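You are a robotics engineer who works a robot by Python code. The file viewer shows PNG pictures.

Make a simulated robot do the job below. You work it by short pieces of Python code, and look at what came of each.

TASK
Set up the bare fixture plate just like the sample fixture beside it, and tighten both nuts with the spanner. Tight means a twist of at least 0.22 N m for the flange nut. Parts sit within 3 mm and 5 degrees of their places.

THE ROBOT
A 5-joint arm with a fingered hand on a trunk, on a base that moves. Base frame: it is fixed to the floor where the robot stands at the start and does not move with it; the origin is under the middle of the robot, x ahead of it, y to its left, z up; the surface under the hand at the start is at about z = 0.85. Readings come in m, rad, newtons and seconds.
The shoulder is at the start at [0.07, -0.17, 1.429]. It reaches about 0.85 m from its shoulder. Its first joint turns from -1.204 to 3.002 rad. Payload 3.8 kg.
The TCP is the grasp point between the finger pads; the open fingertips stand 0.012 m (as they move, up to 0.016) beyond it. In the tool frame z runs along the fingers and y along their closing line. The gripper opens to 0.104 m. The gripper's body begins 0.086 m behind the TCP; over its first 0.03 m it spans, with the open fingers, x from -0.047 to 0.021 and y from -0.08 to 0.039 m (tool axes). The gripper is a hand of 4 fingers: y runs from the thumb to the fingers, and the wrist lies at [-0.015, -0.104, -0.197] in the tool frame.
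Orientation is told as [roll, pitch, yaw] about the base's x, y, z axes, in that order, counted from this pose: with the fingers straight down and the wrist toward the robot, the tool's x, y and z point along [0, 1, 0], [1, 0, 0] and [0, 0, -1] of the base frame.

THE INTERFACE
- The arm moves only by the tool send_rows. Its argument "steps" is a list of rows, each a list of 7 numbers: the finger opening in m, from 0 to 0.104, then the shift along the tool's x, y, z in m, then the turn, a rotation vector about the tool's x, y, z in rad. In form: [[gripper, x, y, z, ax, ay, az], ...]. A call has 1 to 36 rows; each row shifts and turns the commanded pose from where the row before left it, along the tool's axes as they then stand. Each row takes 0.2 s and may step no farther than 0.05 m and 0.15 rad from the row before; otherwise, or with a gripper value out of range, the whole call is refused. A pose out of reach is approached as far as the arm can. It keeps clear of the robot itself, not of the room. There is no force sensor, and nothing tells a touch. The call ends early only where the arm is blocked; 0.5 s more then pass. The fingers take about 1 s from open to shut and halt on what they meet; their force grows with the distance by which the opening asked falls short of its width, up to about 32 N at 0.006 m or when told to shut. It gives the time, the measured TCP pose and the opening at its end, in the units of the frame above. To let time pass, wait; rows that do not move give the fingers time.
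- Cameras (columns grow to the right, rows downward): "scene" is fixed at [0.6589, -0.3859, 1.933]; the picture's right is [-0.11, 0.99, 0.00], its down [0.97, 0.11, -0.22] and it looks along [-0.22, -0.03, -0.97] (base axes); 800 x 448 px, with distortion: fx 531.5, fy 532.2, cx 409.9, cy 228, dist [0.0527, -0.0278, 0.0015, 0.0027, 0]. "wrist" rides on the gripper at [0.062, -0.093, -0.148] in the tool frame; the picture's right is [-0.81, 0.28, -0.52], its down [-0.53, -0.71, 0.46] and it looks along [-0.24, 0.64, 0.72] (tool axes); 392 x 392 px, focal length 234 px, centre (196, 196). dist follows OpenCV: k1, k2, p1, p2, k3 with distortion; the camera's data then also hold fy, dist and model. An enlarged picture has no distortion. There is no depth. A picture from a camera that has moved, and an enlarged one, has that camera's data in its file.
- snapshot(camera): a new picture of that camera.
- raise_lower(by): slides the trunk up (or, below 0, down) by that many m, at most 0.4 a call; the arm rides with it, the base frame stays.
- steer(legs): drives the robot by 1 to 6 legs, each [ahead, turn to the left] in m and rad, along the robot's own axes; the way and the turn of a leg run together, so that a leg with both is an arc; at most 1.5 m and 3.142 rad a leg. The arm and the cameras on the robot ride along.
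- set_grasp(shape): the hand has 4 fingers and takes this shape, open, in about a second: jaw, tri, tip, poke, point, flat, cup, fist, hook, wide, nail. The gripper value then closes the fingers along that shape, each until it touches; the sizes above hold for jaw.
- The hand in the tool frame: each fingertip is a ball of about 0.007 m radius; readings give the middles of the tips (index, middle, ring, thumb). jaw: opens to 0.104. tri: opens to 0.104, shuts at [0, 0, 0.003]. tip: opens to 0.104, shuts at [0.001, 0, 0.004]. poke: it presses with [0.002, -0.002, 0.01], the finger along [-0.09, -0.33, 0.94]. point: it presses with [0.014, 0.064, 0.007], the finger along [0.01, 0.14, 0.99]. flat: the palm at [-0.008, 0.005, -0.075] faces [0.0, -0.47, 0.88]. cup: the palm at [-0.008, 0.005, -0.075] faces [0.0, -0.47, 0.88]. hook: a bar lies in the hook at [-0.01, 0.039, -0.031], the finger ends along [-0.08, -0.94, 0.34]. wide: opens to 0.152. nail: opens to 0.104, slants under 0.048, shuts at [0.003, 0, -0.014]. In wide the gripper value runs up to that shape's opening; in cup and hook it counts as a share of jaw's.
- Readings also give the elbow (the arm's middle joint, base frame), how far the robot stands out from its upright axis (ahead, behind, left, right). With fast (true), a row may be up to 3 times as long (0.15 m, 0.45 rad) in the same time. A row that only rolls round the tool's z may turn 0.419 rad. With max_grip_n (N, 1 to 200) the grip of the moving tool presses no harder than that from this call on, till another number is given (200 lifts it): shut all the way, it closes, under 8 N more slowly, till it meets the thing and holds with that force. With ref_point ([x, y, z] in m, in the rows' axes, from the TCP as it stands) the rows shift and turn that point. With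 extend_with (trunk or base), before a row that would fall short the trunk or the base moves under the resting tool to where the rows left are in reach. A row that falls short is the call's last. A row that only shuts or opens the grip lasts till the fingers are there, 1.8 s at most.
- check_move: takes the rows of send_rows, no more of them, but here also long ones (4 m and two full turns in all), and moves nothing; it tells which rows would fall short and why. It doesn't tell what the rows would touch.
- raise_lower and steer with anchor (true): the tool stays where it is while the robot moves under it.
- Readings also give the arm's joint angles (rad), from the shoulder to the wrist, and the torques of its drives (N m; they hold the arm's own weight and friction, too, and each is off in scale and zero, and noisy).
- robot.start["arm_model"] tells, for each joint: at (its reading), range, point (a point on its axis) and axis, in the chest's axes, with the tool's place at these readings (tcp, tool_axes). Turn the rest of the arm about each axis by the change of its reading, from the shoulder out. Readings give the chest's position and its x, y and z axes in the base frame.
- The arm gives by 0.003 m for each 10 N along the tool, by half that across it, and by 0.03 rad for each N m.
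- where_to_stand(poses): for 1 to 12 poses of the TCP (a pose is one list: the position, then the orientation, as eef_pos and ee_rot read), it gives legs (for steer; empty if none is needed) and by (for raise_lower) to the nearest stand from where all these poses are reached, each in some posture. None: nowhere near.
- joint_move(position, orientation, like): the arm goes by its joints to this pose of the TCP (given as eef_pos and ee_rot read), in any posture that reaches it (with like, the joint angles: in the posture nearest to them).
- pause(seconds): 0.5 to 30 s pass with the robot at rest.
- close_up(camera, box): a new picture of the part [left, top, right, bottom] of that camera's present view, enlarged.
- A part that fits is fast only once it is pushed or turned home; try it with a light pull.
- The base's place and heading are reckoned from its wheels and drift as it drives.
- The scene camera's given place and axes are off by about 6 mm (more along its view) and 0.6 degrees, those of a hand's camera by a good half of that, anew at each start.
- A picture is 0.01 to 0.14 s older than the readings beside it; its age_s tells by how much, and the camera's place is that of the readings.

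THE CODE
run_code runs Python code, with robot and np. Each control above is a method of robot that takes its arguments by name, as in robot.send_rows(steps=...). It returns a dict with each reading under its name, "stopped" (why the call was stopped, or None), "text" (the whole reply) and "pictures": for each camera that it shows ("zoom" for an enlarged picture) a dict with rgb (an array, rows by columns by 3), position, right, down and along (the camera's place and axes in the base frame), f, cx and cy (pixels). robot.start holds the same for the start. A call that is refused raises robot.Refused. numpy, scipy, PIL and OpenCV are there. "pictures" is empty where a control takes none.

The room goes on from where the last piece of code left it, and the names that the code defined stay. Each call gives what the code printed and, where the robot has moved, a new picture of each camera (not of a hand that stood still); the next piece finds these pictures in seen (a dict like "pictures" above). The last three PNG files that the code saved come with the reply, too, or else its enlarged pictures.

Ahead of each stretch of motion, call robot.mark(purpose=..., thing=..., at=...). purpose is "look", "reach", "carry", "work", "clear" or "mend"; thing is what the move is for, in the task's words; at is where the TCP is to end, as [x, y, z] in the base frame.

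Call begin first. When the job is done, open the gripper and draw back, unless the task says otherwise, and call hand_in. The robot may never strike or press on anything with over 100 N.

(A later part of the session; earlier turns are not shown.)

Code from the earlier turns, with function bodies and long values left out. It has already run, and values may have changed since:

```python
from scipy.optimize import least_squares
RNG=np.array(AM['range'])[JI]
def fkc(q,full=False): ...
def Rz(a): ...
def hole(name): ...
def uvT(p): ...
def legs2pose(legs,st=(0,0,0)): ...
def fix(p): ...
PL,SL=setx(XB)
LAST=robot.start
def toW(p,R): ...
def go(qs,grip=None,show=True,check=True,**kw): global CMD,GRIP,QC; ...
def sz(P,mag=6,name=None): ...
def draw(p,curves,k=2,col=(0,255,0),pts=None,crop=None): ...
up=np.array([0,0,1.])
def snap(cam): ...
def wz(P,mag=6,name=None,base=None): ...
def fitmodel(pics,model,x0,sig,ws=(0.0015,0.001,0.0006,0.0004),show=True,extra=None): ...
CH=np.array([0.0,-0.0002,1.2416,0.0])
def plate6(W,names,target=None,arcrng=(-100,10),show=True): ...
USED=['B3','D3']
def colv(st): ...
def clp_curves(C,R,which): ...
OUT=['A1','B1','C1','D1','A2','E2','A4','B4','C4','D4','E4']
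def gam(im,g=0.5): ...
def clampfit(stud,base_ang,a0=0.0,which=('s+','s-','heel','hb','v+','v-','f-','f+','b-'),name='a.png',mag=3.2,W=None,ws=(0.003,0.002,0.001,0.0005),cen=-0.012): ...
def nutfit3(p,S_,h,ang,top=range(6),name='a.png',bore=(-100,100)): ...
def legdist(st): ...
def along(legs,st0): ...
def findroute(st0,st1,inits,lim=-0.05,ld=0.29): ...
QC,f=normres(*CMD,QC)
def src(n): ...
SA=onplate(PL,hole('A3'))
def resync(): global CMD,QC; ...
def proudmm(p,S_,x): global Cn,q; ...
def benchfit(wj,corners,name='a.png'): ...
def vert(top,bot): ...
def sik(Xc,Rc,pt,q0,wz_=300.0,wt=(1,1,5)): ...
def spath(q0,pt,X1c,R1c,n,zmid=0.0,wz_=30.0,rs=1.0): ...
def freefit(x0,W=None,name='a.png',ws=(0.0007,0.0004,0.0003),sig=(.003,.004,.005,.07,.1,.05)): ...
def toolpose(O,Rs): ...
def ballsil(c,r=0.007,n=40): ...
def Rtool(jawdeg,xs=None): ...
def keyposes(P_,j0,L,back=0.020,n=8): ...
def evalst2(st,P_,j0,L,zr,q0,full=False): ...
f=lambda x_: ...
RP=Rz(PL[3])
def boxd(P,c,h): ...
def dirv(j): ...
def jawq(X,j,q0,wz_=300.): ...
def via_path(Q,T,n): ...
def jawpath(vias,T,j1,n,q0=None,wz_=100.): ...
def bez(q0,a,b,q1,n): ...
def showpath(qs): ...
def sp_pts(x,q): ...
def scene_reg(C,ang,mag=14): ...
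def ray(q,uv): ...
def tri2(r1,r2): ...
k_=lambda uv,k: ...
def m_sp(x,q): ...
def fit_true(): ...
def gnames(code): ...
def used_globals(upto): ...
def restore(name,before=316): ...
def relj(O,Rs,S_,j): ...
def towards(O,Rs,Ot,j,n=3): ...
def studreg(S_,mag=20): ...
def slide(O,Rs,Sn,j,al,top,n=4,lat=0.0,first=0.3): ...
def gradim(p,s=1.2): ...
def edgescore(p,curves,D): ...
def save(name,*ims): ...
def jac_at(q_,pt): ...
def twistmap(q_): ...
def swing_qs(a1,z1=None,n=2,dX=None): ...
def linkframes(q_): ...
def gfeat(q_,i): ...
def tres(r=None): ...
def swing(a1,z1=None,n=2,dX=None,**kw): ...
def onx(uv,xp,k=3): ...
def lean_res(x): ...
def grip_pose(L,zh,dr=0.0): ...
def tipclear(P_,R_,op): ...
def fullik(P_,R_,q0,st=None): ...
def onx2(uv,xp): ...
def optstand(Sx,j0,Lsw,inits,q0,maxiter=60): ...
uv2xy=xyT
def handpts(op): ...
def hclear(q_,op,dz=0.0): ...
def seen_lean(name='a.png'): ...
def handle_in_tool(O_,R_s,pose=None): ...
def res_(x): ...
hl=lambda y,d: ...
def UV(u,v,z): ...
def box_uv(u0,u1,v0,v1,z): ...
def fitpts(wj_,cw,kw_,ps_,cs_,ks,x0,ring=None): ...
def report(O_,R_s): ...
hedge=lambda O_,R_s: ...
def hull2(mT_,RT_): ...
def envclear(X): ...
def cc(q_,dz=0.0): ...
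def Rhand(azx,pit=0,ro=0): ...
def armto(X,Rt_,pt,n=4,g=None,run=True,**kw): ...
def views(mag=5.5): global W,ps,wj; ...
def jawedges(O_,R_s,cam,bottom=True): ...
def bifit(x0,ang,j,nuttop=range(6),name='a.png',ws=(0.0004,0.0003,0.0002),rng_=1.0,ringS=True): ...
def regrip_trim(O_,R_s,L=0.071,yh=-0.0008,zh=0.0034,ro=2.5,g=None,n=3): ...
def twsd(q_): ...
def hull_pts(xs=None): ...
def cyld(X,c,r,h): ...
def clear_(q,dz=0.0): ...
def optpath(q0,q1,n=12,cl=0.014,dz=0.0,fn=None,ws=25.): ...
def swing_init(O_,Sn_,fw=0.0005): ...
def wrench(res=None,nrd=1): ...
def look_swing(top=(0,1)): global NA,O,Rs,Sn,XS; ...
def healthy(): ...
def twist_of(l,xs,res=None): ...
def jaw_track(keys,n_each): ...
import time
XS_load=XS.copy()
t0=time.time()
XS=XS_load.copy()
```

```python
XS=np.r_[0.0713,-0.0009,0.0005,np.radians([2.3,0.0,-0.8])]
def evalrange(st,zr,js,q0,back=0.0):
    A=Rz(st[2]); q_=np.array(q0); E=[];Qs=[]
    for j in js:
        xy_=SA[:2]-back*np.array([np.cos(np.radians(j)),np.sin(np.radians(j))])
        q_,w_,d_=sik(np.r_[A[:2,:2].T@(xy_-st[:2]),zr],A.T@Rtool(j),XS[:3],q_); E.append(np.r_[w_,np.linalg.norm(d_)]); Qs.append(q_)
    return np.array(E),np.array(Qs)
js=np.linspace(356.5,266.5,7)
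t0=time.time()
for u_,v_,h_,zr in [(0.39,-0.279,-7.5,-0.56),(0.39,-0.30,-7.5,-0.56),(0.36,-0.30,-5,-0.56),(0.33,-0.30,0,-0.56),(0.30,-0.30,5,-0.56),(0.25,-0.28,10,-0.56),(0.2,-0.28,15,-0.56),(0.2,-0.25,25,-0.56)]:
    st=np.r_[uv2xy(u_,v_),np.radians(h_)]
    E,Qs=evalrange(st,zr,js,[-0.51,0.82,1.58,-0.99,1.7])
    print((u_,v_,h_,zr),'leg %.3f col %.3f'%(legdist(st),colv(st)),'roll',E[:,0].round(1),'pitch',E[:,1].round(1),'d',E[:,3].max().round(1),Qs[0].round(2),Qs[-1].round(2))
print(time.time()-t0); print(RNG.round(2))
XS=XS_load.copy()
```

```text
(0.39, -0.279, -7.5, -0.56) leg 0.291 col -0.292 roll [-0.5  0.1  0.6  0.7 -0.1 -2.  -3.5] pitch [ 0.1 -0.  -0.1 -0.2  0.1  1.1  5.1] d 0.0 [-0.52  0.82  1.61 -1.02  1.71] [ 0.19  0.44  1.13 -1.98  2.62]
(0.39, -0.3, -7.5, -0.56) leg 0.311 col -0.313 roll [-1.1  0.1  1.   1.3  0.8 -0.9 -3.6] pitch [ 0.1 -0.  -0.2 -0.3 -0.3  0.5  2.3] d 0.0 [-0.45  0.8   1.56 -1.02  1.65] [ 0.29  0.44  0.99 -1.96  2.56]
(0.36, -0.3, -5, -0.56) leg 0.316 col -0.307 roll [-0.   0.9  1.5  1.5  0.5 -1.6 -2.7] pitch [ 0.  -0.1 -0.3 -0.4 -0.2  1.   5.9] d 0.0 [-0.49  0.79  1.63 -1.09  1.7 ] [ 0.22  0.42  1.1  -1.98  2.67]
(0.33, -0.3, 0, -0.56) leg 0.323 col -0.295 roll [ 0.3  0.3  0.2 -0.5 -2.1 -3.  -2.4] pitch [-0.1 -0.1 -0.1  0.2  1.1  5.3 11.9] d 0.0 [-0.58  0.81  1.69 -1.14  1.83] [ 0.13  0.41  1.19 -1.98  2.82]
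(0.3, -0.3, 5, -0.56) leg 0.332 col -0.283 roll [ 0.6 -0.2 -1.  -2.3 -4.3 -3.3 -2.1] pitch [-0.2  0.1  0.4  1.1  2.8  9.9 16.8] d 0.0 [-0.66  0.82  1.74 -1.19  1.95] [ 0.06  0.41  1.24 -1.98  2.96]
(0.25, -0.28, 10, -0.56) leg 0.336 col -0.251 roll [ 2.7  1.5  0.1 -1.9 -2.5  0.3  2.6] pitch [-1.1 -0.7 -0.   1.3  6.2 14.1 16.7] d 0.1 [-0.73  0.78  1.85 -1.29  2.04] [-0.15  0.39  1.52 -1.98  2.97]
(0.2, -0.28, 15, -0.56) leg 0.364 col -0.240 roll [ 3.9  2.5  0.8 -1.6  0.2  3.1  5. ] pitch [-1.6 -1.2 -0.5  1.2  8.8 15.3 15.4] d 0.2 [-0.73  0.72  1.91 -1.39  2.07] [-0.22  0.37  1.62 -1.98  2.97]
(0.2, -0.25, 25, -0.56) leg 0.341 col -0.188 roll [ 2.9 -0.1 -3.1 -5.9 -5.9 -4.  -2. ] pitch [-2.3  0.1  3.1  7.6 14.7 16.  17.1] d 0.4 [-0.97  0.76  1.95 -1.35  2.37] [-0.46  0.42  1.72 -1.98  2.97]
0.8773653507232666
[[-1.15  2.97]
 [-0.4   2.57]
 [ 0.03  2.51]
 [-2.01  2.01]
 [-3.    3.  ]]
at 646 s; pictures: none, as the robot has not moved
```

```python
XS=np.r_[0.0713,-0.0009,0.0005,np.radians([2.3,0.0,-0.8])]
js=np.linspace(356.5,262,8)
def f_(x):
    st=np.r_[uv2xy(x[0],x[1]),x[2]]; E,Qs=evalrange(st,x[3],js,[-0.51,0.82,1.58,-0.99,1.7])
    return np.r_[E[:,0],E[:,1]*1.5,E[:,3],max(0,0.305-legdist(st))*1000,max(0,-0.562-x[3])*1000,max(0,-1.9-Qs[:,3].min())*30]
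s=least_squares(f_,[0.39,-0.30,np.radians(-9),-0.555],x_scale=[.02,.02,.05,.02],diff_step=1e-4,max_nfev=40)
x=s.x; STA=np.r_[uv2xy(x[0],x[1]),x[2]]; print(x.round(4),np.degrees(x[2]),STA,legdist(STA),colv(STA))
for du,dv_,dh in [(0,0,0),(0.01,0,0),(-0.01,0,0),(0,0.01,0),(0,-0.01,0),(0,0,1.5),(0,0,-1.5)]:
    st=np.r_[uv2xy(x[0]+du,x[1]+dv_),x[2]+np.radians(dh)]
    E,Qs=evalrange(st,x[3],js,[-0.51,0.82,1.58,-0.99,1.7]); print((du,dv_,dh),'roll',E[:,0].round(1),'pitch',E[:,1].round(1),Qs[0].round(2),Qs[-1].round(2))
# clearances of the level spanner on A3
def clr_all(Xw):
    out={}
    for nm,C0 in (('own',PL),('smp',SL)):
        X=(Xw-C0[:3])@RP; e=hole('E3'); a=hole('A3'); b=hole('E1')
        out.update({nm+'wall':boxd(X,np.array([0.0185,0,0.043]),np.array([0.002,0.061,0.018])).min(),nm+'flat':boxd(X,np.array([-0.02,0,0.014]),np.array([0.04,0.061,0.014])).min(),nm+'studE':cyld(X,e,0.0078,0.051).min(),nm+'studA':cyld(X,a,0.0078,0.051).min(),
       nm+'clE':boxd(X,e+[0,0,0.02],np.array([0.011,0.032,0.02])).min(),nm+'clA':boxd(X,a+[0,0,0.02],np.array([0.011,0.032,0.02])).min(),nm+'ball':cyld(X,b,0.009,0.044).min(),
       nm+'pinB':cyld(X,hole('B3'),0.004,0.036).min()})
    return out
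for j in js:
    Rw=Rtool(j); Pw=SA+0.0477*up-Rw@XS[:3]; Xw=Pw+hull_pts()@Rw.T
    print(round(j),{k:round(v*1e3,1) for k,v in clr_all(Xw).items() if v<0.03})
XS=XS_load.copy()
print({k:LAST[k] for k in LAST if 'stand' in k or 'out' in k})
```

```text
[ 0.3383 -0.3896  0.0107 -0.5621] 0.6126366847622454 [0.0803 0.3341 0.0107] 0.407898694854224 -0.3831680434257577
(0, 0, 0) roll [-2.  -0.6  0.6  1.1  1.   0.1 -1.3  0.1] pitch [ 0.1  0.  -0.1 -0.2 -0.3 -0.   0.5  0.1] [-0.29  0.76  1.42 -1.09  1.63] [ 0.77  0.48  0.15 -1.59  2.59]
(0.01, 0, 0) roll [-2.6 -1.3 -0.2  0.4  0.3 -0.4 -1.6  0.6] pitch [ 0.1  0.1  0.  -0.1 -0.1  0.2  0.6  0.3] [-0.29  0.77  1.4  -1.07  1.65] [ 0.77  0.49  0.13 -1.56  2.58]
(-0.01, 0, 0) roll [-1.4  0.2  1.3  1.9  1.7  0.6 -1.  -0.3] pitch [ 0.  -0.  -0.2 -0.4 -0.5 -0.2  0.4 -0.1] [-0.28  0.74  1.44 -1.12  1.62] [ 0.76  0.46  0.18 -1.62  2.61]
(0, 0.01, 0) roll [-1.9 -0.7  0.3  0.7  0.4 -0.6 -2.3 -2.1] pitch [ 0.1  0.1 -0.  -0.2 -0.1  0.2  1.  -0.6] [-0.32  0.76  1.45 -1.1   1.66] [ 0.74  0.47  0.2  -1.64  2.59]
(0, -0.01, 0) roll [-2.  -0.4  0.9  1.6  1.6  0.8 -0.2  2.3] pitch [ 0.   0.  -0.1 -0.3 -0.4 -0.3  0.1  1.1] [-0.25  0.75  1.39 -1.09  1.61] [ 0.78  0.48  0.13 -1.54  2.6 ]
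(0, 0, 1.5) roll [-2.7 -1.6 -0.8 -0.3 -0.6 -1.5 -2.9 -0.2] pitch [0.2 0.2 0.1 0.1 0.2 0.6 1.1 0.1] [-0.33  0.78  1.43 -1.08  1.69] [ 0.8   0.5   0.06 -1.54  2.59]
(0, 0, -1.5) roll [-1.3  0.5  1.9  2.6  2.6  1.7  0.2  0.8] pitch [-0.  -0.  -0.2 -0.4 -0.7 -0.6 -0.1  0.1] [-0.25  0.73  1.41 -1.1   1.58] [ 0.74  0.45  0.24 -1.63  2.6 ]
356 {'ownwall': np.float64(11.3), 'ownflat': np.float64(7.6), 'ownstudA': np.float64(-0.5), 'ownclA': np.float64(2.2), 'ownpinB': np.float64(22.1)}
343 {'ownwall': np.float64(12.0), 'ownflat': np.float64(7.7), 'ownstudA': np.float64(-0.5), 'ownclA': np.float64(2.2), 'ownpinB': np.float64(22.4)}
330 {'ownwall': np.float64(11.8), 'ownflat': np.float64(7.7), 'ownstudA': np.float64(-0.5), 'ownclA': np.float64(2.2), 'ownpinB': np.float64(22.6)}
316 {'ownwall': np.float64(13.1), 'ownflat': np.float64(15.1), 'ownstudA': np.float64(-0.5), 'ownclA': np.float64(2.2), 'ownpinB': np.float64(23.0)}
302 {'ownwall': np.float64(14.9), 'ownflat': np.float64(15.2), 'ownstudA': np.float64(-0.5), 'ownclA': np.float64(2.2), 'ownpinB': np.float64(23.4)}
289 {'ownwall': np.float64(17.0), 'ownflat': np.float64(15.3), 'ownstudA': np.float64(-0.5), 'ownclA': np.float64(2.2), 'ownpinB': np.float64(23.5)}
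276 {'ownwall': np.float64(15.3), 'ownflat': np.float64(15.5), 'ownstudA': np.float64(-0.5), 'ownclA': np.float64(2.2), 'ownpinB': np.float64(24.3)}
262 {'ownwall': np.float64(13.5), 'ownflat': np.float64(16.1), 'ownstudA': np.float64(-0.5), 'ownclA': np.float64(2.2), 'ownpinB': np.float64(26.1), 'smpball': np.float64(29.8)}
{"joints allow a turn about the tool's z of": [0.524, -0.698], 'stands out': [0.321, 0.272, 0.309, 0.514]}
at 646 s; pictures: none, as the robot has not moved
```

```python
XS=np.r_[0.0713,-0.0009,0.0005,np.radians([2.3,0.0,-0.8])]
js=np.linspace(356.5,270,8)
def f_(x):
    st=np.r_[uv2xy(x[0],x[1]),x[2]]; E,Qs=evalrange(st,x[3],js,[-0.51,0.82,1.58,-0.99,1.7])
    return np.r_[E[:,0],E[:,1]*1.5,E[:,3],max(0,0.33-legdist(st))*1000,max(0,-0.560-x[3])*3000,max(0,-1.9-Qs[:,3].min())*30,max(0,0.75-Qs[:,2].min())*30]
s=least_squares(f_,[0.37,-0.33,np.radians(-5),-0.555],x_scale=[.02,.02,.05,.02],diff_step=1e-4,max_nfev=40)
x=s.x; STA=np.r_[uv2xy(x[0],x[1]),x[2]]; ZRA=x[3]; print(x.round(4),np.degrees(x[2]),STA,legdist(STA),colv(STA))
for du,dv_,dh in [(0,0,0),(0.01,0,0),(-0.01,0,0),(0,0.01,0),(0,-0.01,0),(0,0,1.5),(0,0,-1.5)]:
    st=np.r_[uv2xy(x[0]+du,x[1]+dv_),x[2]+np.radians(dh)]
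    E,Qs=evalrange(st,x[3],js,[-0.51,0.82,1.58,-0.99,1.7]); print((du,dv_,dh),'roll',E[:,0].round(1),'pitch',E[:,1].round(1),Qs[0].round(2),Qs[-1].round(2))
XS=XS_load.copy()
st0=np.array([CH[0],CH[1],CH[3]])
legs=findroute(st0,STA,[[[0.5,-0.1],[0.3,-1.0]],[[0.0,-0.1],[0.8,0],[0,-1.0]],[[0.75,0.0],[0.05,-1.1]]],ld=0.325)
for k_ in range(len(legs)+1):
    s_=legs2pose(legs[:k_],st0) if k_ else st0; print(uvT(s_).round(3),np.degrees(s_[2]).round(1))
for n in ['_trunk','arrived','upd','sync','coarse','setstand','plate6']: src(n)
print(OUT,USED)
```

```text
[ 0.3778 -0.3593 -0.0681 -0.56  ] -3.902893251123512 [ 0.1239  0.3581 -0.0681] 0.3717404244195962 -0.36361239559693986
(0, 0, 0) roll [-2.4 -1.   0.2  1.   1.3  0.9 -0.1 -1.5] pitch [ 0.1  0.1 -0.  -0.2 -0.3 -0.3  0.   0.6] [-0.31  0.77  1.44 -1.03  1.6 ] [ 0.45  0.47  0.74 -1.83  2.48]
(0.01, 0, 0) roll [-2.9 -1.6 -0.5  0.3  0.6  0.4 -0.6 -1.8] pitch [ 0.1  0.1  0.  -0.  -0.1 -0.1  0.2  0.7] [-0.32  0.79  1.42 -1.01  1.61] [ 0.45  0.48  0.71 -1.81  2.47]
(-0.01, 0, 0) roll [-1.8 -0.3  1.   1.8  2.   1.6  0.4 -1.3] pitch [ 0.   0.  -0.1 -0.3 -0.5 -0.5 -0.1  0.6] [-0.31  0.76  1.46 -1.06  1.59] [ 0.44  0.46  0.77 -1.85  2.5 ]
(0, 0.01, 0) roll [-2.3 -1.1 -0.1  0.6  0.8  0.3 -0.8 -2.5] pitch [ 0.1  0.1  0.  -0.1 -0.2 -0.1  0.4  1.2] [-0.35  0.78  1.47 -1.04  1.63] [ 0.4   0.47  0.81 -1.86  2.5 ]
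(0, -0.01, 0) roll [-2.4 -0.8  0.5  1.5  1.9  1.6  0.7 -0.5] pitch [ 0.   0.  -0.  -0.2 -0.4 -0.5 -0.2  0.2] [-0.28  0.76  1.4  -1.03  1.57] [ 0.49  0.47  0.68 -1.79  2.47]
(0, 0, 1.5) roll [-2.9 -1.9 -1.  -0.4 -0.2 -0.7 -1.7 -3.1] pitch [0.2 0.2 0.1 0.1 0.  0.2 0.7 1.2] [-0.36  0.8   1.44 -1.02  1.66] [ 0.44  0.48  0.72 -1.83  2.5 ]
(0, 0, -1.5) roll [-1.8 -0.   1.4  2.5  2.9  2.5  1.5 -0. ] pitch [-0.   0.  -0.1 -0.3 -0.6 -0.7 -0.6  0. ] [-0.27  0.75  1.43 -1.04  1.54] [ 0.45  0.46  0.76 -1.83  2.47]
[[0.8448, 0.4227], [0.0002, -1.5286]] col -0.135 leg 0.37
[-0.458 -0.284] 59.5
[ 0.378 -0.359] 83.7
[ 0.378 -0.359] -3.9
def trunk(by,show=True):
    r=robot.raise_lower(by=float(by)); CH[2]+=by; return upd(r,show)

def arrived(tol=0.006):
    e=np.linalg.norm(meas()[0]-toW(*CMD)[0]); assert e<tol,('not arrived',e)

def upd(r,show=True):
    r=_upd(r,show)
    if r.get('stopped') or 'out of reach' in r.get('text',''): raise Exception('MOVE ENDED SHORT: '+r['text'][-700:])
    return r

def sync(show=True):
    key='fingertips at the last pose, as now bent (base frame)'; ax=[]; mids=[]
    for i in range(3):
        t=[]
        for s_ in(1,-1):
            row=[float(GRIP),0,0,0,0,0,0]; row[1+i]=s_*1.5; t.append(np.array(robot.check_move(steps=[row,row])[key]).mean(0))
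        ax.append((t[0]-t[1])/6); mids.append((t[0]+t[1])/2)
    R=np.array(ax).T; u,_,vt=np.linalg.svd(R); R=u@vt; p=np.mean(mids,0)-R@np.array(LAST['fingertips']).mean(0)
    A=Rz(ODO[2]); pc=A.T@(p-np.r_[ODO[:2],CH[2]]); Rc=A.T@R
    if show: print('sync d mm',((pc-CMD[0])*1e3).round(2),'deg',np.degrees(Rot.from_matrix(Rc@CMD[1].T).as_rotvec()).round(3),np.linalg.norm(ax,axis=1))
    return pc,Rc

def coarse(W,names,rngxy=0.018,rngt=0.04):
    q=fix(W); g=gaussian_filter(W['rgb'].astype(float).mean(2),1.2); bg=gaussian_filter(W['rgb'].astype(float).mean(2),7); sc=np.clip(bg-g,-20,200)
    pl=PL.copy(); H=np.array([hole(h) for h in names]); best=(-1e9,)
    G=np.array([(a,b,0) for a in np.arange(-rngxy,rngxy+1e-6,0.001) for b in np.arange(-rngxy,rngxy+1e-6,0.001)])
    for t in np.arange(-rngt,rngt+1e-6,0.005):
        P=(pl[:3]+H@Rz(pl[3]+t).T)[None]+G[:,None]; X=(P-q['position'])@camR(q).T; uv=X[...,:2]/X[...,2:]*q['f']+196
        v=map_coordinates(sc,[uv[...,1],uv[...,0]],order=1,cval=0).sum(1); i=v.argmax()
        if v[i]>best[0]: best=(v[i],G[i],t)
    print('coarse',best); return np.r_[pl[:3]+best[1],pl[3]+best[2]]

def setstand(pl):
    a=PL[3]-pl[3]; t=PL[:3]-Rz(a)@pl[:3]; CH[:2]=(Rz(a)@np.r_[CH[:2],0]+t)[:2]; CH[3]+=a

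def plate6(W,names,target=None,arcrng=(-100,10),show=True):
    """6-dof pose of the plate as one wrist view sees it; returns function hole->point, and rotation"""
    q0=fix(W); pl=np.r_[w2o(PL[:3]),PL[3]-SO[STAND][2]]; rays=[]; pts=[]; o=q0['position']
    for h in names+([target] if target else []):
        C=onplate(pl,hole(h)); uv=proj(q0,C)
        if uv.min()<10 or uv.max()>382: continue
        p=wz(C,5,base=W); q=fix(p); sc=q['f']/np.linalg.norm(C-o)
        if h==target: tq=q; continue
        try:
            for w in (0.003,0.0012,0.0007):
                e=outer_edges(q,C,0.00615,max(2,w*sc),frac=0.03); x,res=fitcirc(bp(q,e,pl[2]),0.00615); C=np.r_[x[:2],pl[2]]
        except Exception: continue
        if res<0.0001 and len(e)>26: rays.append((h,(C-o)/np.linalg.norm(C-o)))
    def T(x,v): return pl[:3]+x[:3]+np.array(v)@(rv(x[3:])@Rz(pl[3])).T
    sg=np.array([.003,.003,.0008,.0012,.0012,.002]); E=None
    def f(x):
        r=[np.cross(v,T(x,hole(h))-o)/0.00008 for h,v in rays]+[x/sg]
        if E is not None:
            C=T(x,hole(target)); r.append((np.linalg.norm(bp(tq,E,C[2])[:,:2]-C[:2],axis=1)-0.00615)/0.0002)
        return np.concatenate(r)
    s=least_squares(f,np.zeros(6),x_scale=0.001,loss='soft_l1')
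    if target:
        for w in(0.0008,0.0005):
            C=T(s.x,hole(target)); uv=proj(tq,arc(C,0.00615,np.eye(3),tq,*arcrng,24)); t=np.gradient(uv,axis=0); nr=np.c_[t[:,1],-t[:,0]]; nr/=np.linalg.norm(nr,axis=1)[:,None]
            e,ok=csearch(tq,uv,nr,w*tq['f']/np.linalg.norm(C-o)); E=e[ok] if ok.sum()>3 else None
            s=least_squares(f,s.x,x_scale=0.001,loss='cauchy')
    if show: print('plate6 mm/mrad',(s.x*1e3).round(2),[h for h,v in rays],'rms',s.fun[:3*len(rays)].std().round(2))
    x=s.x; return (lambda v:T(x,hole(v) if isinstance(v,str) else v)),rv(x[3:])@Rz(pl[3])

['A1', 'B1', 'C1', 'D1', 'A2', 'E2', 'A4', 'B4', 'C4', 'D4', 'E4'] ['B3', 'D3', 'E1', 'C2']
at 646 s; pictures: none, as the robot has not moved
```

```python
robot.mark(purpose='clear',thing='spanner off nut E3',at=[0.385,-0.45,0.93])
T_,w=swing(44.8); look_swing(); print(healthy())
```

```text
t 647.3 a 44.8 err tool mm [ 1.6 -1.1  0.1] res [ 0.44  0.91  0.01 -0.09  0.04] F [-0.   1.4 -0.9] Mz 0.01 twist -0.10 +-0.09 open 0.0088
nut side [ 0.08 -0.02] angle wrist 10.3 scene 9.1 | in tool [71.6  0.1 -0.6] [ 0.9  0.6 -0.9]
jaw rel (along,left,top) mm [-2.1   0.12 47.93] dir 69.1 tilt [-0.1 -0.5]
handle (y,z) at index [1.1 2.6] thumb [1.2 2.7] middle [1.4 2.8] jaw x 71.7 roll 0.9
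cmd 69.0 nut 70.3 jaw 69.1 [[0.0089, 0.0109, 0.003], [-0.0095, 0.0104, 0.003]] [0.0003, -0.0133, 0.0029]
True
at 647 s; pictures: scene, wrist, a.png
```

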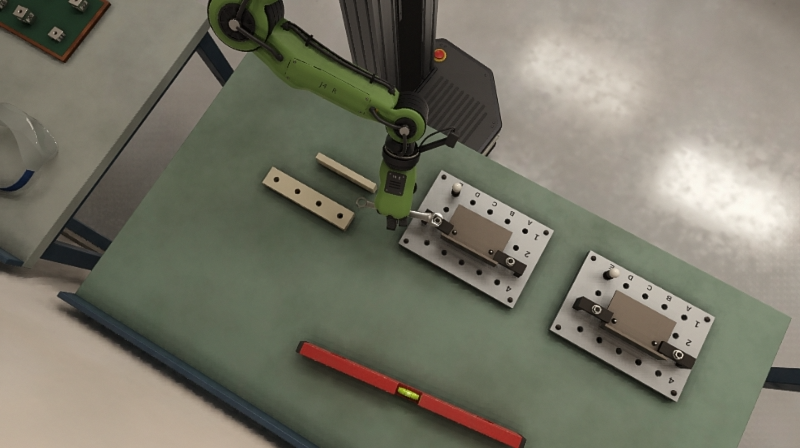

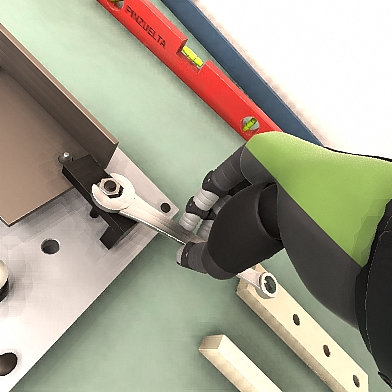

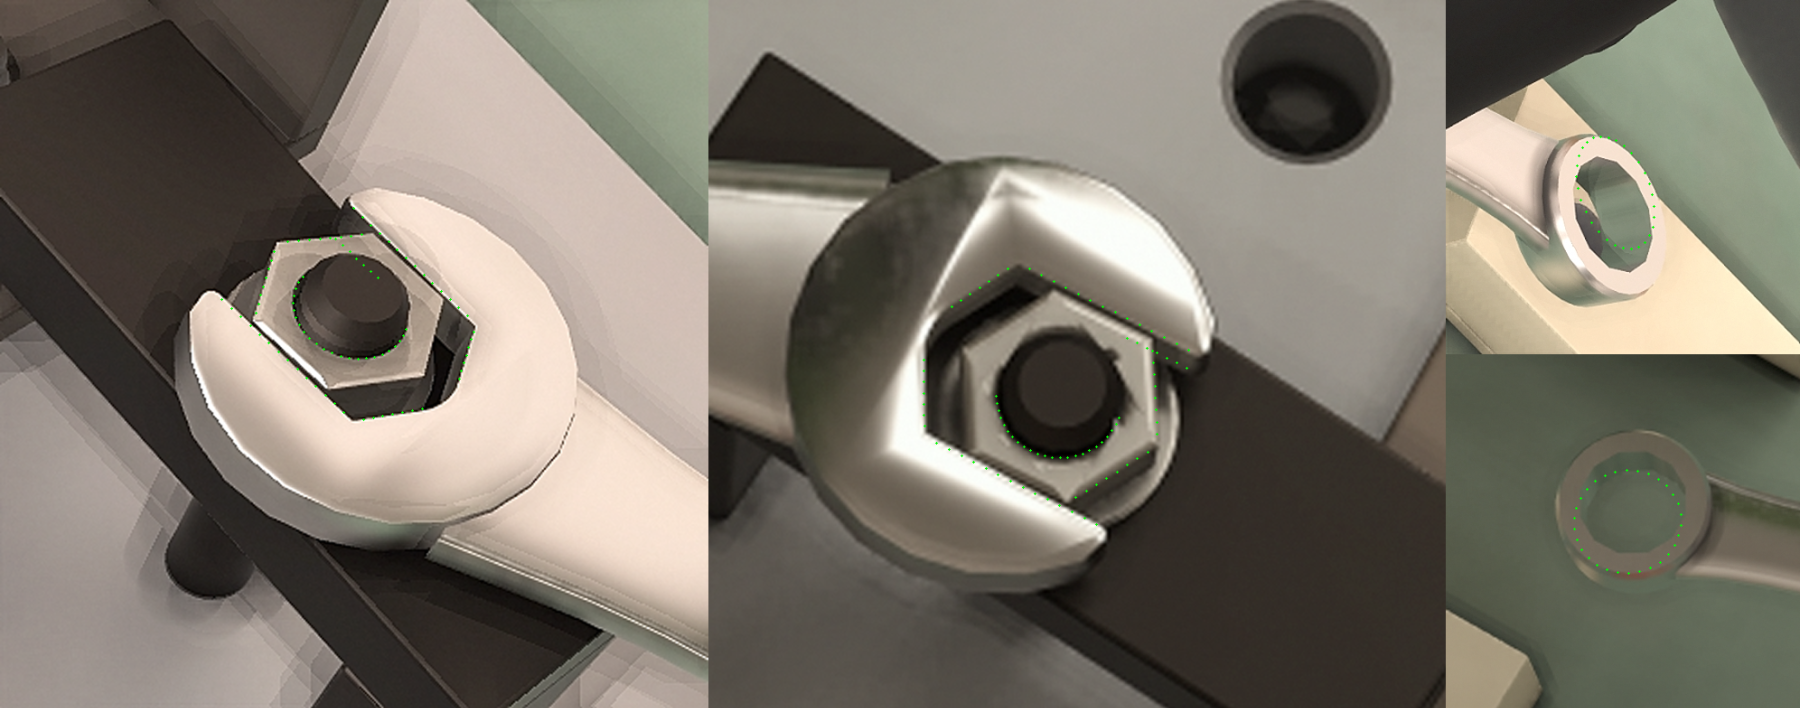

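```python
x0=XS.copy(); x0[5]+=np.radians(0.7); x0[1]+=0.0002
xb,O,Rs,Sn,an=bifit(x0,10.3,69.5,nuttop=[0,1]); XS=xb.copy()
j_=np.degrees(np.arctan2(Rs[1,0],Rs[0,0]))%360
qs=jaw_track([(69.6,-0.0185,0.0503),(69.6,-0.024,0.064)],[3,2])
pf=showpath(qs)
for q_ in qs:
    P_,R_=toW(*fkc(q_)); print({k:round(v*1e3) for k,v in envclear(P_+hull_pts()@R_.T).items() if v<0.03})
```

```text
nut side [ 0.09 -0.03] angle wrist 10.0 scene 8.9 | in tool [71.6  0.  -0.6] [0.7 0.7 0.2]
jaw rel (along,left,top) mm [-2.12  0.13 47.91] dir 68.0 tilt [ 0.  -0.6]
handle (y,z) at index [-0.2  2.7] thumb [-0.2  2.8] middle [-0.2  2.9] jaw x 71.7 roll 0.7
tilt left [-0.1 -0.1 -0.1 -0.8 -1.4]
[ 0.4066 -0.3666  0.9186] [-0.62  0.86  1.94 -1.22  1.69] [-1. -2. -6.] {'wall': 16, 'studE': -1, 'clE': 3}
[ 0.4043 -0.3729  0.9196] [-0.65  0.88  1.94 -1.2   1.72] [-1. -2. -6.] {'wall': 22, 'studE': -1, 'clE': 4}
[ 0.4028 -0.3775  0.9203] [-0.68  0.9   1.95 -1.19  1.74] [-1. -2. -5.] {'wall': 27, 'studE': 2, 'clE': 5}
[ 0.4018 -0.3801  0.9272] [-0.71  0.94  1.98 -1.19  1.79] [-0. -2. -5.] {'wall': 30, 'studE': 4, 'clE': 12}
[ 0.4008 -0.3826  0.934 ] [-0.74  0.97  2.   -1.2   1.83] [-0. -2. -5.] {'studE': 10, 'clE': 18}
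['-2:ok', '-1:ok', '0:ok', '1:ok', '2:ok'] (np.float64(0.0071), np.float64(0.012))
{'cl': 3, 'stud': -1, 'wall': 16}
{'cl': 4, 'stud': -1, 'wall': 22}
{'cl': 5, 'stud': 1, 'wall': 27}
{'cl': 12, 'stud': 4, 'wall': 30}
{'cl': 18, 'stud': 10}
at 647 s; pictures: scene, wrist, a.png
```

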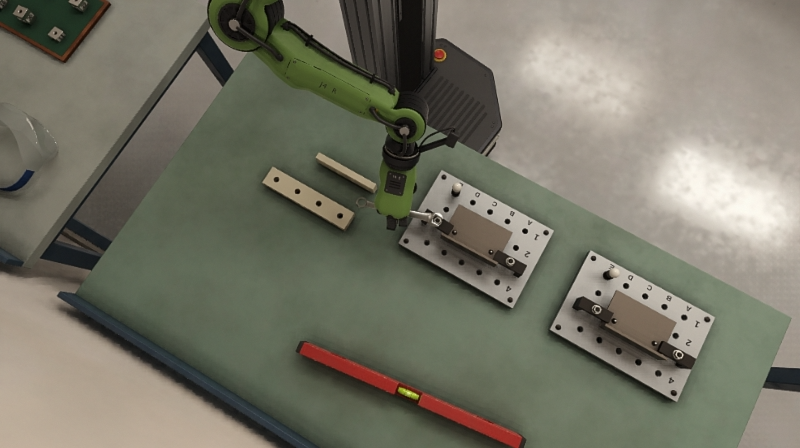

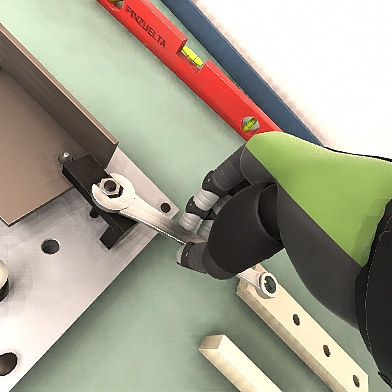

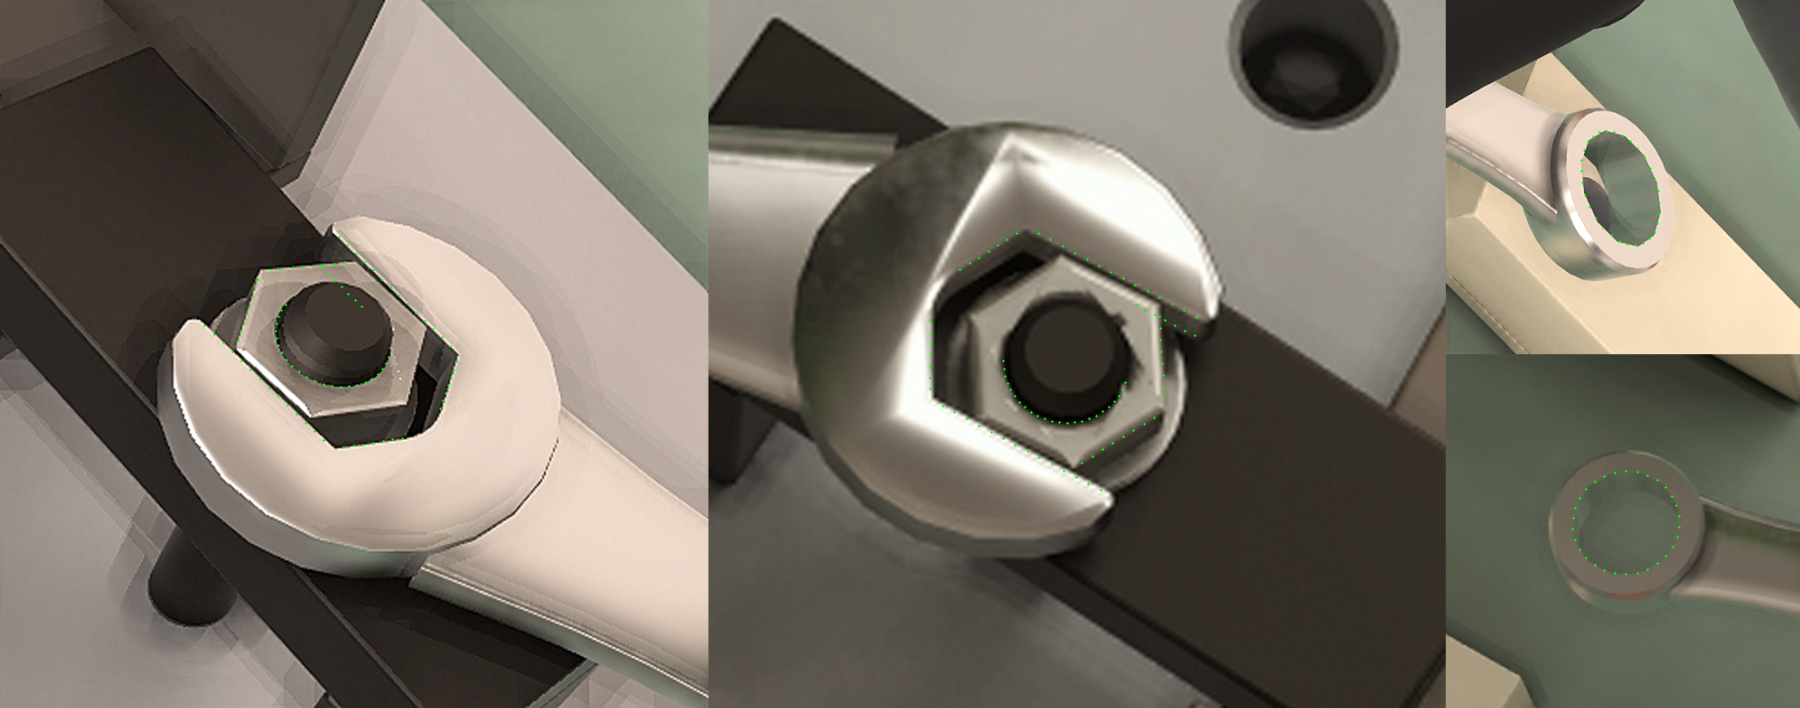

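```python
r=go(qs); resync(); NUTE=9.5
print(tres().round(2),LAST['opening'])
xb,O,Rs,Sn,an=bifit(XS,NUTE,69.5); XS=xb.copy()
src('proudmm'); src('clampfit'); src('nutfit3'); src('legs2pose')
```

```text
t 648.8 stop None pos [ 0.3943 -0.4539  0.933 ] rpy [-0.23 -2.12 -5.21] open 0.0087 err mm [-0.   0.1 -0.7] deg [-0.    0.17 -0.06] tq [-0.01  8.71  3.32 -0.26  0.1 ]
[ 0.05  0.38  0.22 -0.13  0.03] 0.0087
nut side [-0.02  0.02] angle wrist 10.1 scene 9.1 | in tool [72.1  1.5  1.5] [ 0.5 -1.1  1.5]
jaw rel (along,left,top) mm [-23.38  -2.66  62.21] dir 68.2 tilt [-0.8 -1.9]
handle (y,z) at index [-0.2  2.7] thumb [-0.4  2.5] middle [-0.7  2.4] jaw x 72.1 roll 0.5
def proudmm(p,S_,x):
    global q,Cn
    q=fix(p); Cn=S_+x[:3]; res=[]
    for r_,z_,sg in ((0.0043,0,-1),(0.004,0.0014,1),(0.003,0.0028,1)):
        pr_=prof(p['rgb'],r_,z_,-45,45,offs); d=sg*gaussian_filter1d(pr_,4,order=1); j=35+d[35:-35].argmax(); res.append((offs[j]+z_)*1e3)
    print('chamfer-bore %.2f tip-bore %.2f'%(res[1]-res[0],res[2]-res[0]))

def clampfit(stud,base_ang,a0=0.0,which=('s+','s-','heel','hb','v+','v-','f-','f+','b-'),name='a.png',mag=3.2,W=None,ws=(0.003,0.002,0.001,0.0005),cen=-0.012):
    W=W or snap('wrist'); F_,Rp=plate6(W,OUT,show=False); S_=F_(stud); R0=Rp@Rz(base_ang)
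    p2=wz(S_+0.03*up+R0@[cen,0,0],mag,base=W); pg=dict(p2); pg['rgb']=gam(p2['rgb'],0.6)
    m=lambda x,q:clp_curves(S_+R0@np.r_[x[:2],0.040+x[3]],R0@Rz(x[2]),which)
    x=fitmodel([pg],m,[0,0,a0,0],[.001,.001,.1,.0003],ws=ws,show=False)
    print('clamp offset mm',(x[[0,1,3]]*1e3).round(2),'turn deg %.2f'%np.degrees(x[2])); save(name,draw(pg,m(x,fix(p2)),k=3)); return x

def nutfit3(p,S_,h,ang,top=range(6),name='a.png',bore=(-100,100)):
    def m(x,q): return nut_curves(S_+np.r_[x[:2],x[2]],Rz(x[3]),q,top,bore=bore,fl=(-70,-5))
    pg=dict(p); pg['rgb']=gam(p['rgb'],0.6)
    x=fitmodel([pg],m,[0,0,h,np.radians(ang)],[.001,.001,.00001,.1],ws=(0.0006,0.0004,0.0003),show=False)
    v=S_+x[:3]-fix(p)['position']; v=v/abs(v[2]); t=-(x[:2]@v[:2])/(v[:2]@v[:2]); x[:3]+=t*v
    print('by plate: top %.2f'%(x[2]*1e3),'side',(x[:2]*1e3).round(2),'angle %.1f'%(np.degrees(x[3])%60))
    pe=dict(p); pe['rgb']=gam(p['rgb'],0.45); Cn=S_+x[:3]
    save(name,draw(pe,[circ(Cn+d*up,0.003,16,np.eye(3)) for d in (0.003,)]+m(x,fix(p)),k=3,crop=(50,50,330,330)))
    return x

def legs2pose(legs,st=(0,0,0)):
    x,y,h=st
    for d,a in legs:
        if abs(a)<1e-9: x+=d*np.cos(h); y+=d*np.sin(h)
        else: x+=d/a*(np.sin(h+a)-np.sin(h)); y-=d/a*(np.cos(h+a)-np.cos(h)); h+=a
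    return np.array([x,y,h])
at 649 s; pictures: scene, wrist, a.png
```

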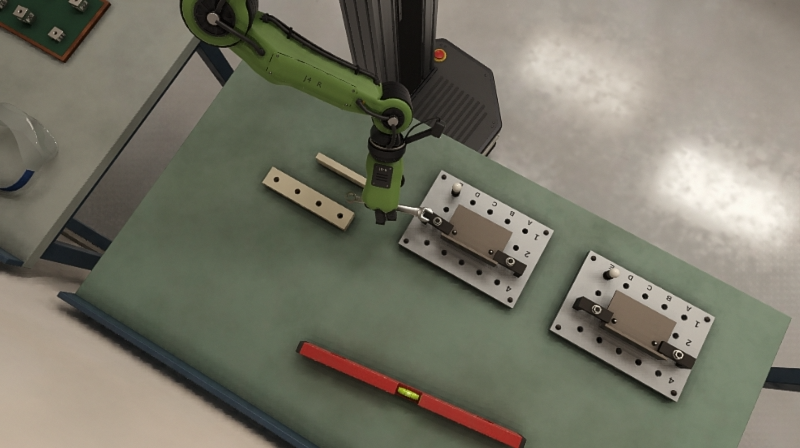

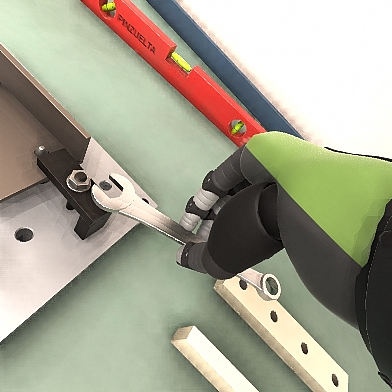

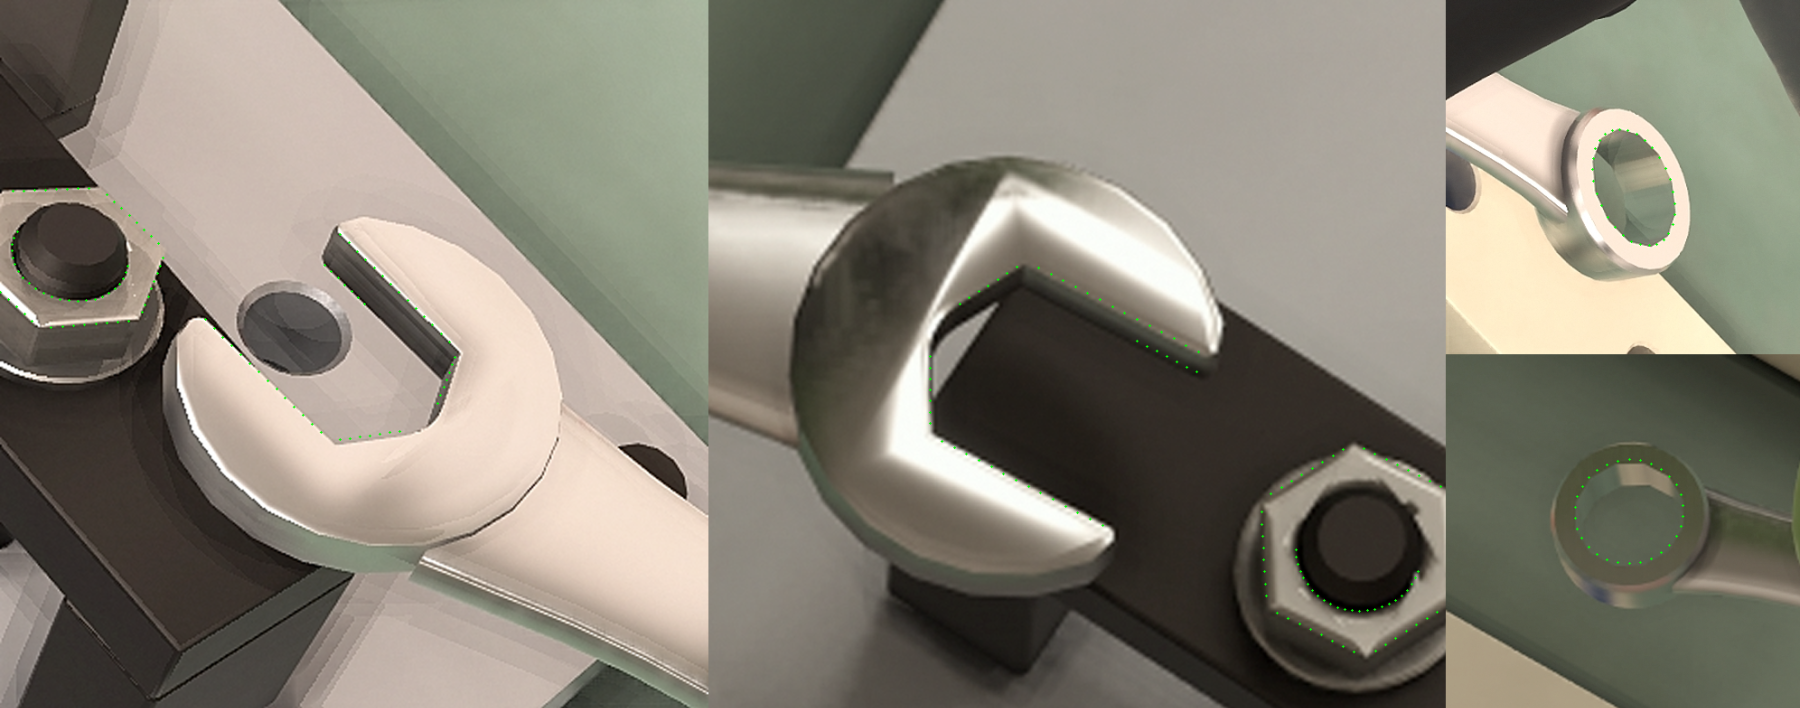

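```python
W_=snap('wrist'); F_,Rp_=plate6(W_,OUT); S_=F_('E3'); p_=wz(S_+0.046*up,10,base=W_)
x_=nutfit3(p_,S_,0.0475,NUTE,name='b.png'); proudmm(p_,S_,x_)
xc=clampfit('E3',np.pi/2,a0=-0.03,name='c.png')
STA=np.r_[uv2xy(0.37,-0.35),np.radians(-4)]
st0=np.array([CH[0],CH[1],CH[3]])
from scipy.optimize import fsolve
for d2 in (0.15,0.25,0.35):
    sol=fsolve(lambda x:legs2pose([[x[0],x[1]],[d2,x[2]]],st0)-STA,[0.65,0.5,-1.6]); lg=[[round(sol[0],4),round(sol[1],4)],[d2,round(sol[2],4)]]
    v_=along(lg,st0); print(lg,'col',v_[:,0].max().round(3),'leg',v_[:,1].min().round(3))
    st=st0.copy(); tr=[]
    for d_,a_ in lg:
        for s_ in np.linspace(0,1,6)[1:]:
            x=legs2pose([[d_*s_,a_*s_]],st); pc=fkc(QC)[0]; hw=x[:2]+(Rz(x[2])@pc)[:2]; tr.append(np.r_[uvT(x),np.degrees(x[2]),uvT(hw)])
        st=x
    print(np.round(tr,2))
```

```text
plate6 mm/mrad [ 0.16  1.76 -0.06 -0.04 -0.11  1.44] ['E2', 'E4'] rms 0.18
by plate: top 47.75 side [-0.01  0.04] angle 10.2
chamfer-bore 0.84 tip-bore 3.24
clamp offset mm [0.36 0.46 0.2 ] turn deg -3.32
[[np.float64(0.7238), np.float64(0.5705)], [0.15, np.float64(-1.6781)]] col -0.137 leg 0.363
[[-0.31 -0.27 66.   -0.06  0.2 ]
 [-0.17 -0.28 72.54  0.14  0.16]
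 [-0.03 -0.31 79.07  0.33  0.1 ]
 [ 0.11 -0.35 85.61  0.51  0.01]
 [ 0.25 -0.4  92.15  0.68 -0.09]
 [ 0.28 -0.41 72.92  0.59  0.03]
 [ 0.31 -0.41 53.69  0.45  0.11]
 [ 0.33 -0.4  34.46  0.3   0.14]
 [ 0.36 -0.38 15.23  0.15  0.12]
 [ 0.37 -0.35 -4.    0.01  0.05]]
[[np.float64(0.6491), np.float64(0.6789)], [0.25, np.float64(-1.7865)]] col -0.136 leg 0.363
[[-0.33 -0.28 67.24 -0.06  0.19]
 [-0.2  -0.29 75.02  0.13  0.14]
 [-0.07 -0.32 82.8   0.31  0.06]
 [ 0.05 -0.36 90.58  0.48 -0.04]
 [ 0.16 -0.42 98.36  0.63 -0.16]
 [ 0.21 -0.44 77.89  0.56 -0.03]
 [ 0.26 -0.44 57.42  0.44  0.06]
 [ 0.31 -0.42 36.94  0.3   0.11]
 [ 0.35 -0.39 16.47  0.15  0.11]
 [ 0.37 -0.35 -4.    0.01  0.05]]
[[np.float64(0.5744), np.float64(0.7843)], [0.35, np.float64(-1.8919)]] col -0.133 leg 0.363
[[ -0.34  -0.28  68.45  -0.07   0.18]
 [ -0.23  -0.29  77.44   0.11   0.12]
 [ -0.12  -0.32  86.42   0.29   0.03]
 [ -0.01  -0.37  95.41   0.44  -0.08]
 [  0.08  -0.43 104.4    0.57  -0.22]
 [  0.14  -0.47  82.72   0.52  -0.09]
 [  0.21  -0.47  61.04   0.43   0.02]
 [  0.28  -0.45  39.36   0.3    0.08]
 [  0.33  -0.41  17.68   0.15   0.09]
 [  0.37  -0.35  -4.     0.01   0.05]]
at 649 s; pictures: b.png, c.png
```

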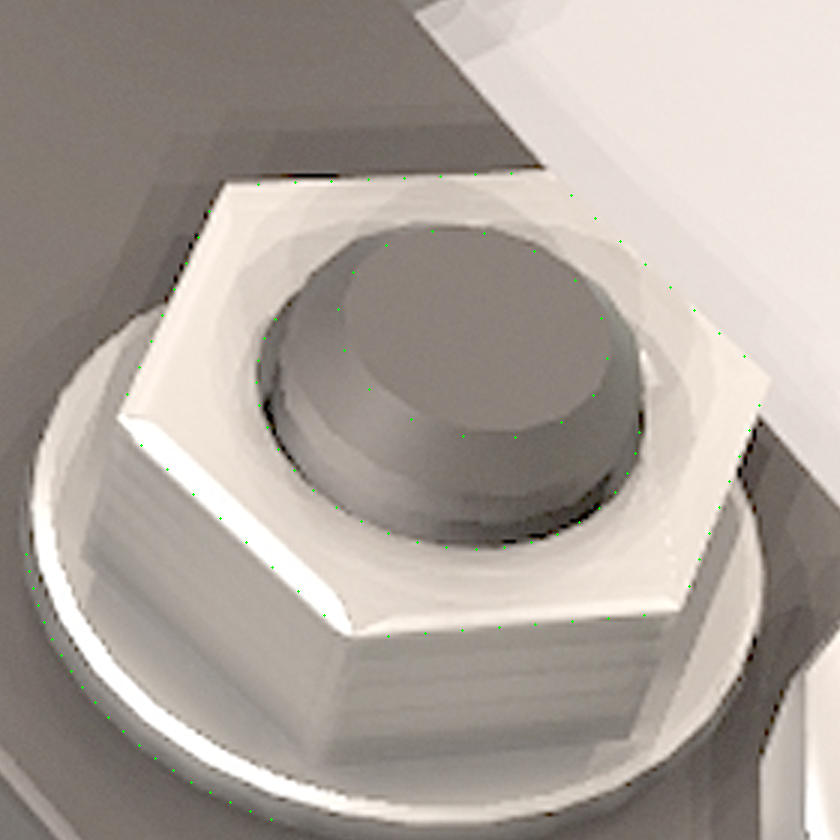

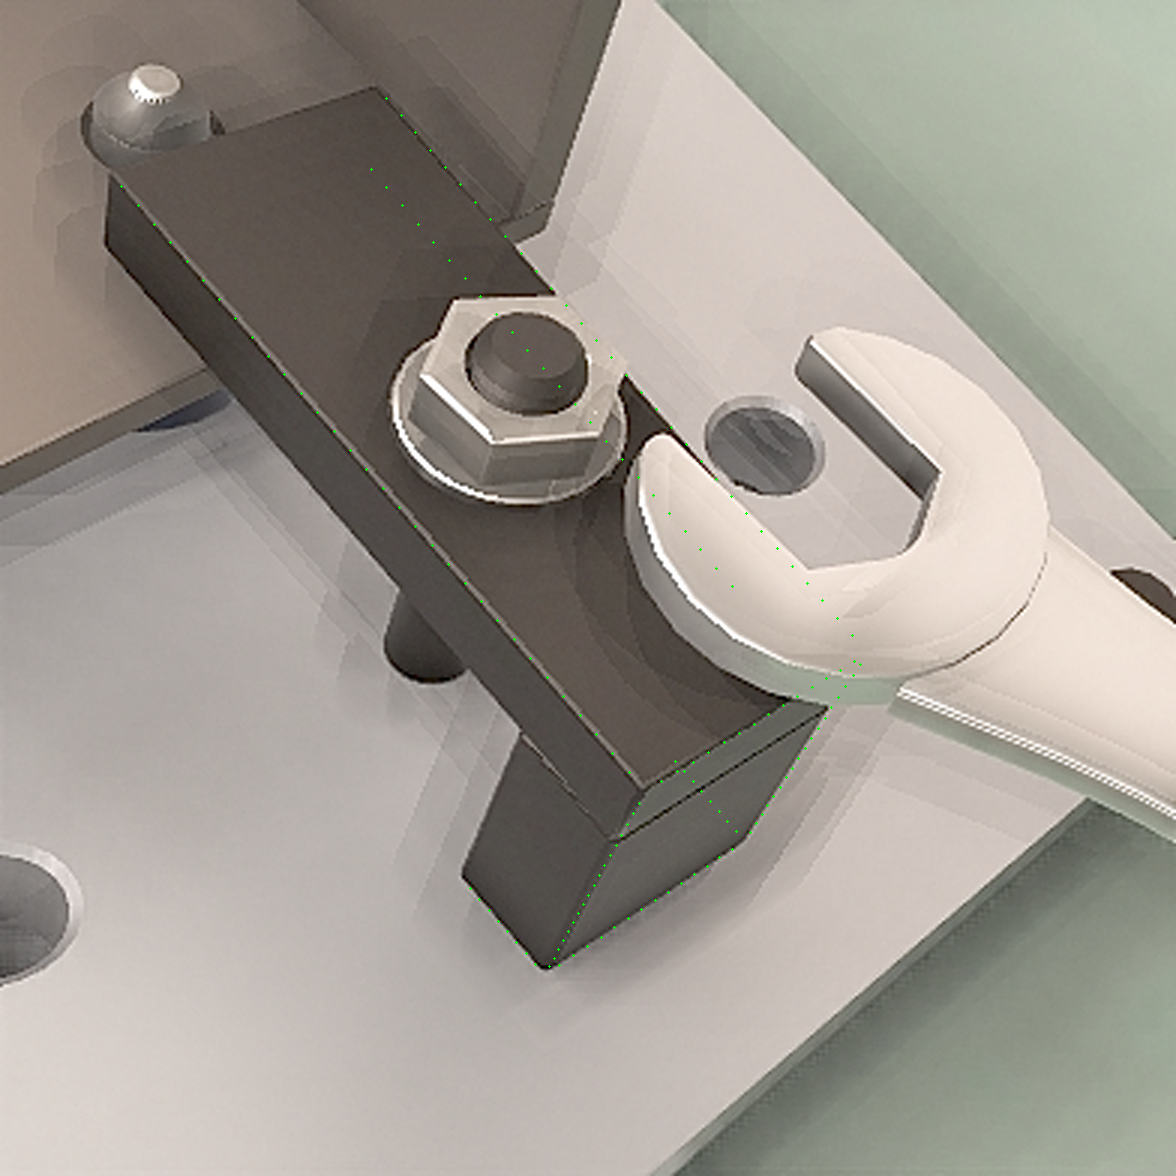

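```python
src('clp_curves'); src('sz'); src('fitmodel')
def clampscene(C0,stud,base_ang,a0=0.0,which=('s+','s-','heel')):
    S_=C0[:3]+Rz(C0[3])@hole(stud); R0=Rz(C0[3]+base_ang)
    p2=sz(S_+0.04*up+R0@[-0.005,0,0],10); pg=dict(p2,rgb=gam(p2['rgb'],0.7))
    m=lambda x,q:clp_curves(S_+R0@np.r_[x[:2],0.040],R0@Rz(x[2]),which)
    x=fitmodel([pg],m,[0,0,a0],[.002,.002,.1],ws=(0.002,0.001,0.0005),show=False)
    print(stud,'offset',(x[:2]*1e3).round(2),'turn %.2f'%np.degrees(x[2])); return draw(pg,m(x,fix(p2)),k=1)
ims=[clampscene(PL,'E3',np.pi/2,-0.05),clampscene(SL,'E3',np.pi/2),clampscene(PL,'A3',-np.pi/2),clampscene(SL,'A3',-np.pi/2)]
save('a.png',np.vstack(ims[:2]),np.vstack(ims[2:]))
```

```text
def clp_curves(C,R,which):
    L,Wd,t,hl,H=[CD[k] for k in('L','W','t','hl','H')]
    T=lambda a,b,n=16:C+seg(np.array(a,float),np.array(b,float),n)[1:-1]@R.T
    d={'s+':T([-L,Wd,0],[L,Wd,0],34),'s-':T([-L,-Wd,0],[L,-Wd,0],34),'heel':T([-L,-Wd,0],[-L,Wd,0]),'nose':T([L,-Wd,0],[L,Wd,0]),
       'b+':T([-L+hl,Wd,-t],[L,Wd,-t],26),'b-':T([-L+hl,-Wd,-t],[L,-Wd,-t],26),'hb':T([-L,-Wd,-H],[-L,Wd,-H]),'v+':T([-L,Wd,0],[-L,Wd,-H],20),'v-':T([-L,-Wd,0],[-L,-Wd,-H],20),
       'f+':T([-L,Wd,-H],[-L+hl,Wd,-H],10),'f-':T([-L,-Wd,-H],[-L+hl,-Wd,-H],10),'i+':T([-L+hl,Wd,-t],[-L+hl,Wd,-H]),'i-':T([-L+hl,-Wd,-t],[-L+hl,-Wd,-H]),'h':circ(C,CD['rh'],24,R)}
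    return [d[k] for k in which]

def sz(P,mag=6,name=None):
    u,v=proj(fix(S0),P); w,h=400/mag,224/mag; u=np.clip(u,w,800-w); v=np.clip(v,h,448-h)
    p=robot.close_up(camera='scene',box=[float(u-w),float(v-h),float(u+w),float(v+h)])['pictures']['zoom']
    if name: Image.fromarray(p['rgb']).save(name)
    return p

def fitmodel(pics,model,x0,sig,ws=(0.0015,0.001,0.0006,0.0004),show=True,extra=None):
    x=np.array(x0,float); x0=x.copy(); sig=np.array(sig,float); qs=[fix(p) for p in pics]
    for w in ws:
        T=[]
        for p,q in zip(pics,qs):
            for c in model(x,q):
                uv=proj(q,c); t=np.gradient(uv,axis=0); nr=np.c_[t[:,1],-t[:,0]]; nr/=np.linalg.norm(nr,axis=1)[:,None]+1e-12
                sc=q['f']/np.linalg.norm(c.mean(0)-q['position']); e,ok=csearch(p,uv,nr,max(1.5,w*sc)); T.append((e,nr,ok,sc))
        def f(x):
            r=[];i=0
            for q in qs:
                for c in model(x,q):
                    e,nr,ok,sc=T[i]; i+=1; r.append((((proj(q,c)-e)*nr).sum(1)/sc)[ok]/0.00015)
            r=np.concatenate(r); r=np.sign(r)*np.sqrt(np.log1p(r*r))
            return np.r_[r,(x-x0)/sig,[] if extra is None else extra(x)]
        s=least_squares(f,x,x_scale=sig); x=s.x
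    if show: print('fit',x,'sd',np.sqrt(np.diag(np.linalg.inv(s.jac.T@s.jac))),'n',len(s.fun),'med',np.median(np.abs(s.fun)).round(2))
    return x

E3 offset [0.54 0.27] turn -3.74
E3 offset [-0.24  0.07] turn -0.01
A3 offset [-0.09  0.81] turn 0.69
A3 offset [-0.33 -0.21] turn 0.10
at 649 s; pictures: a.png
```

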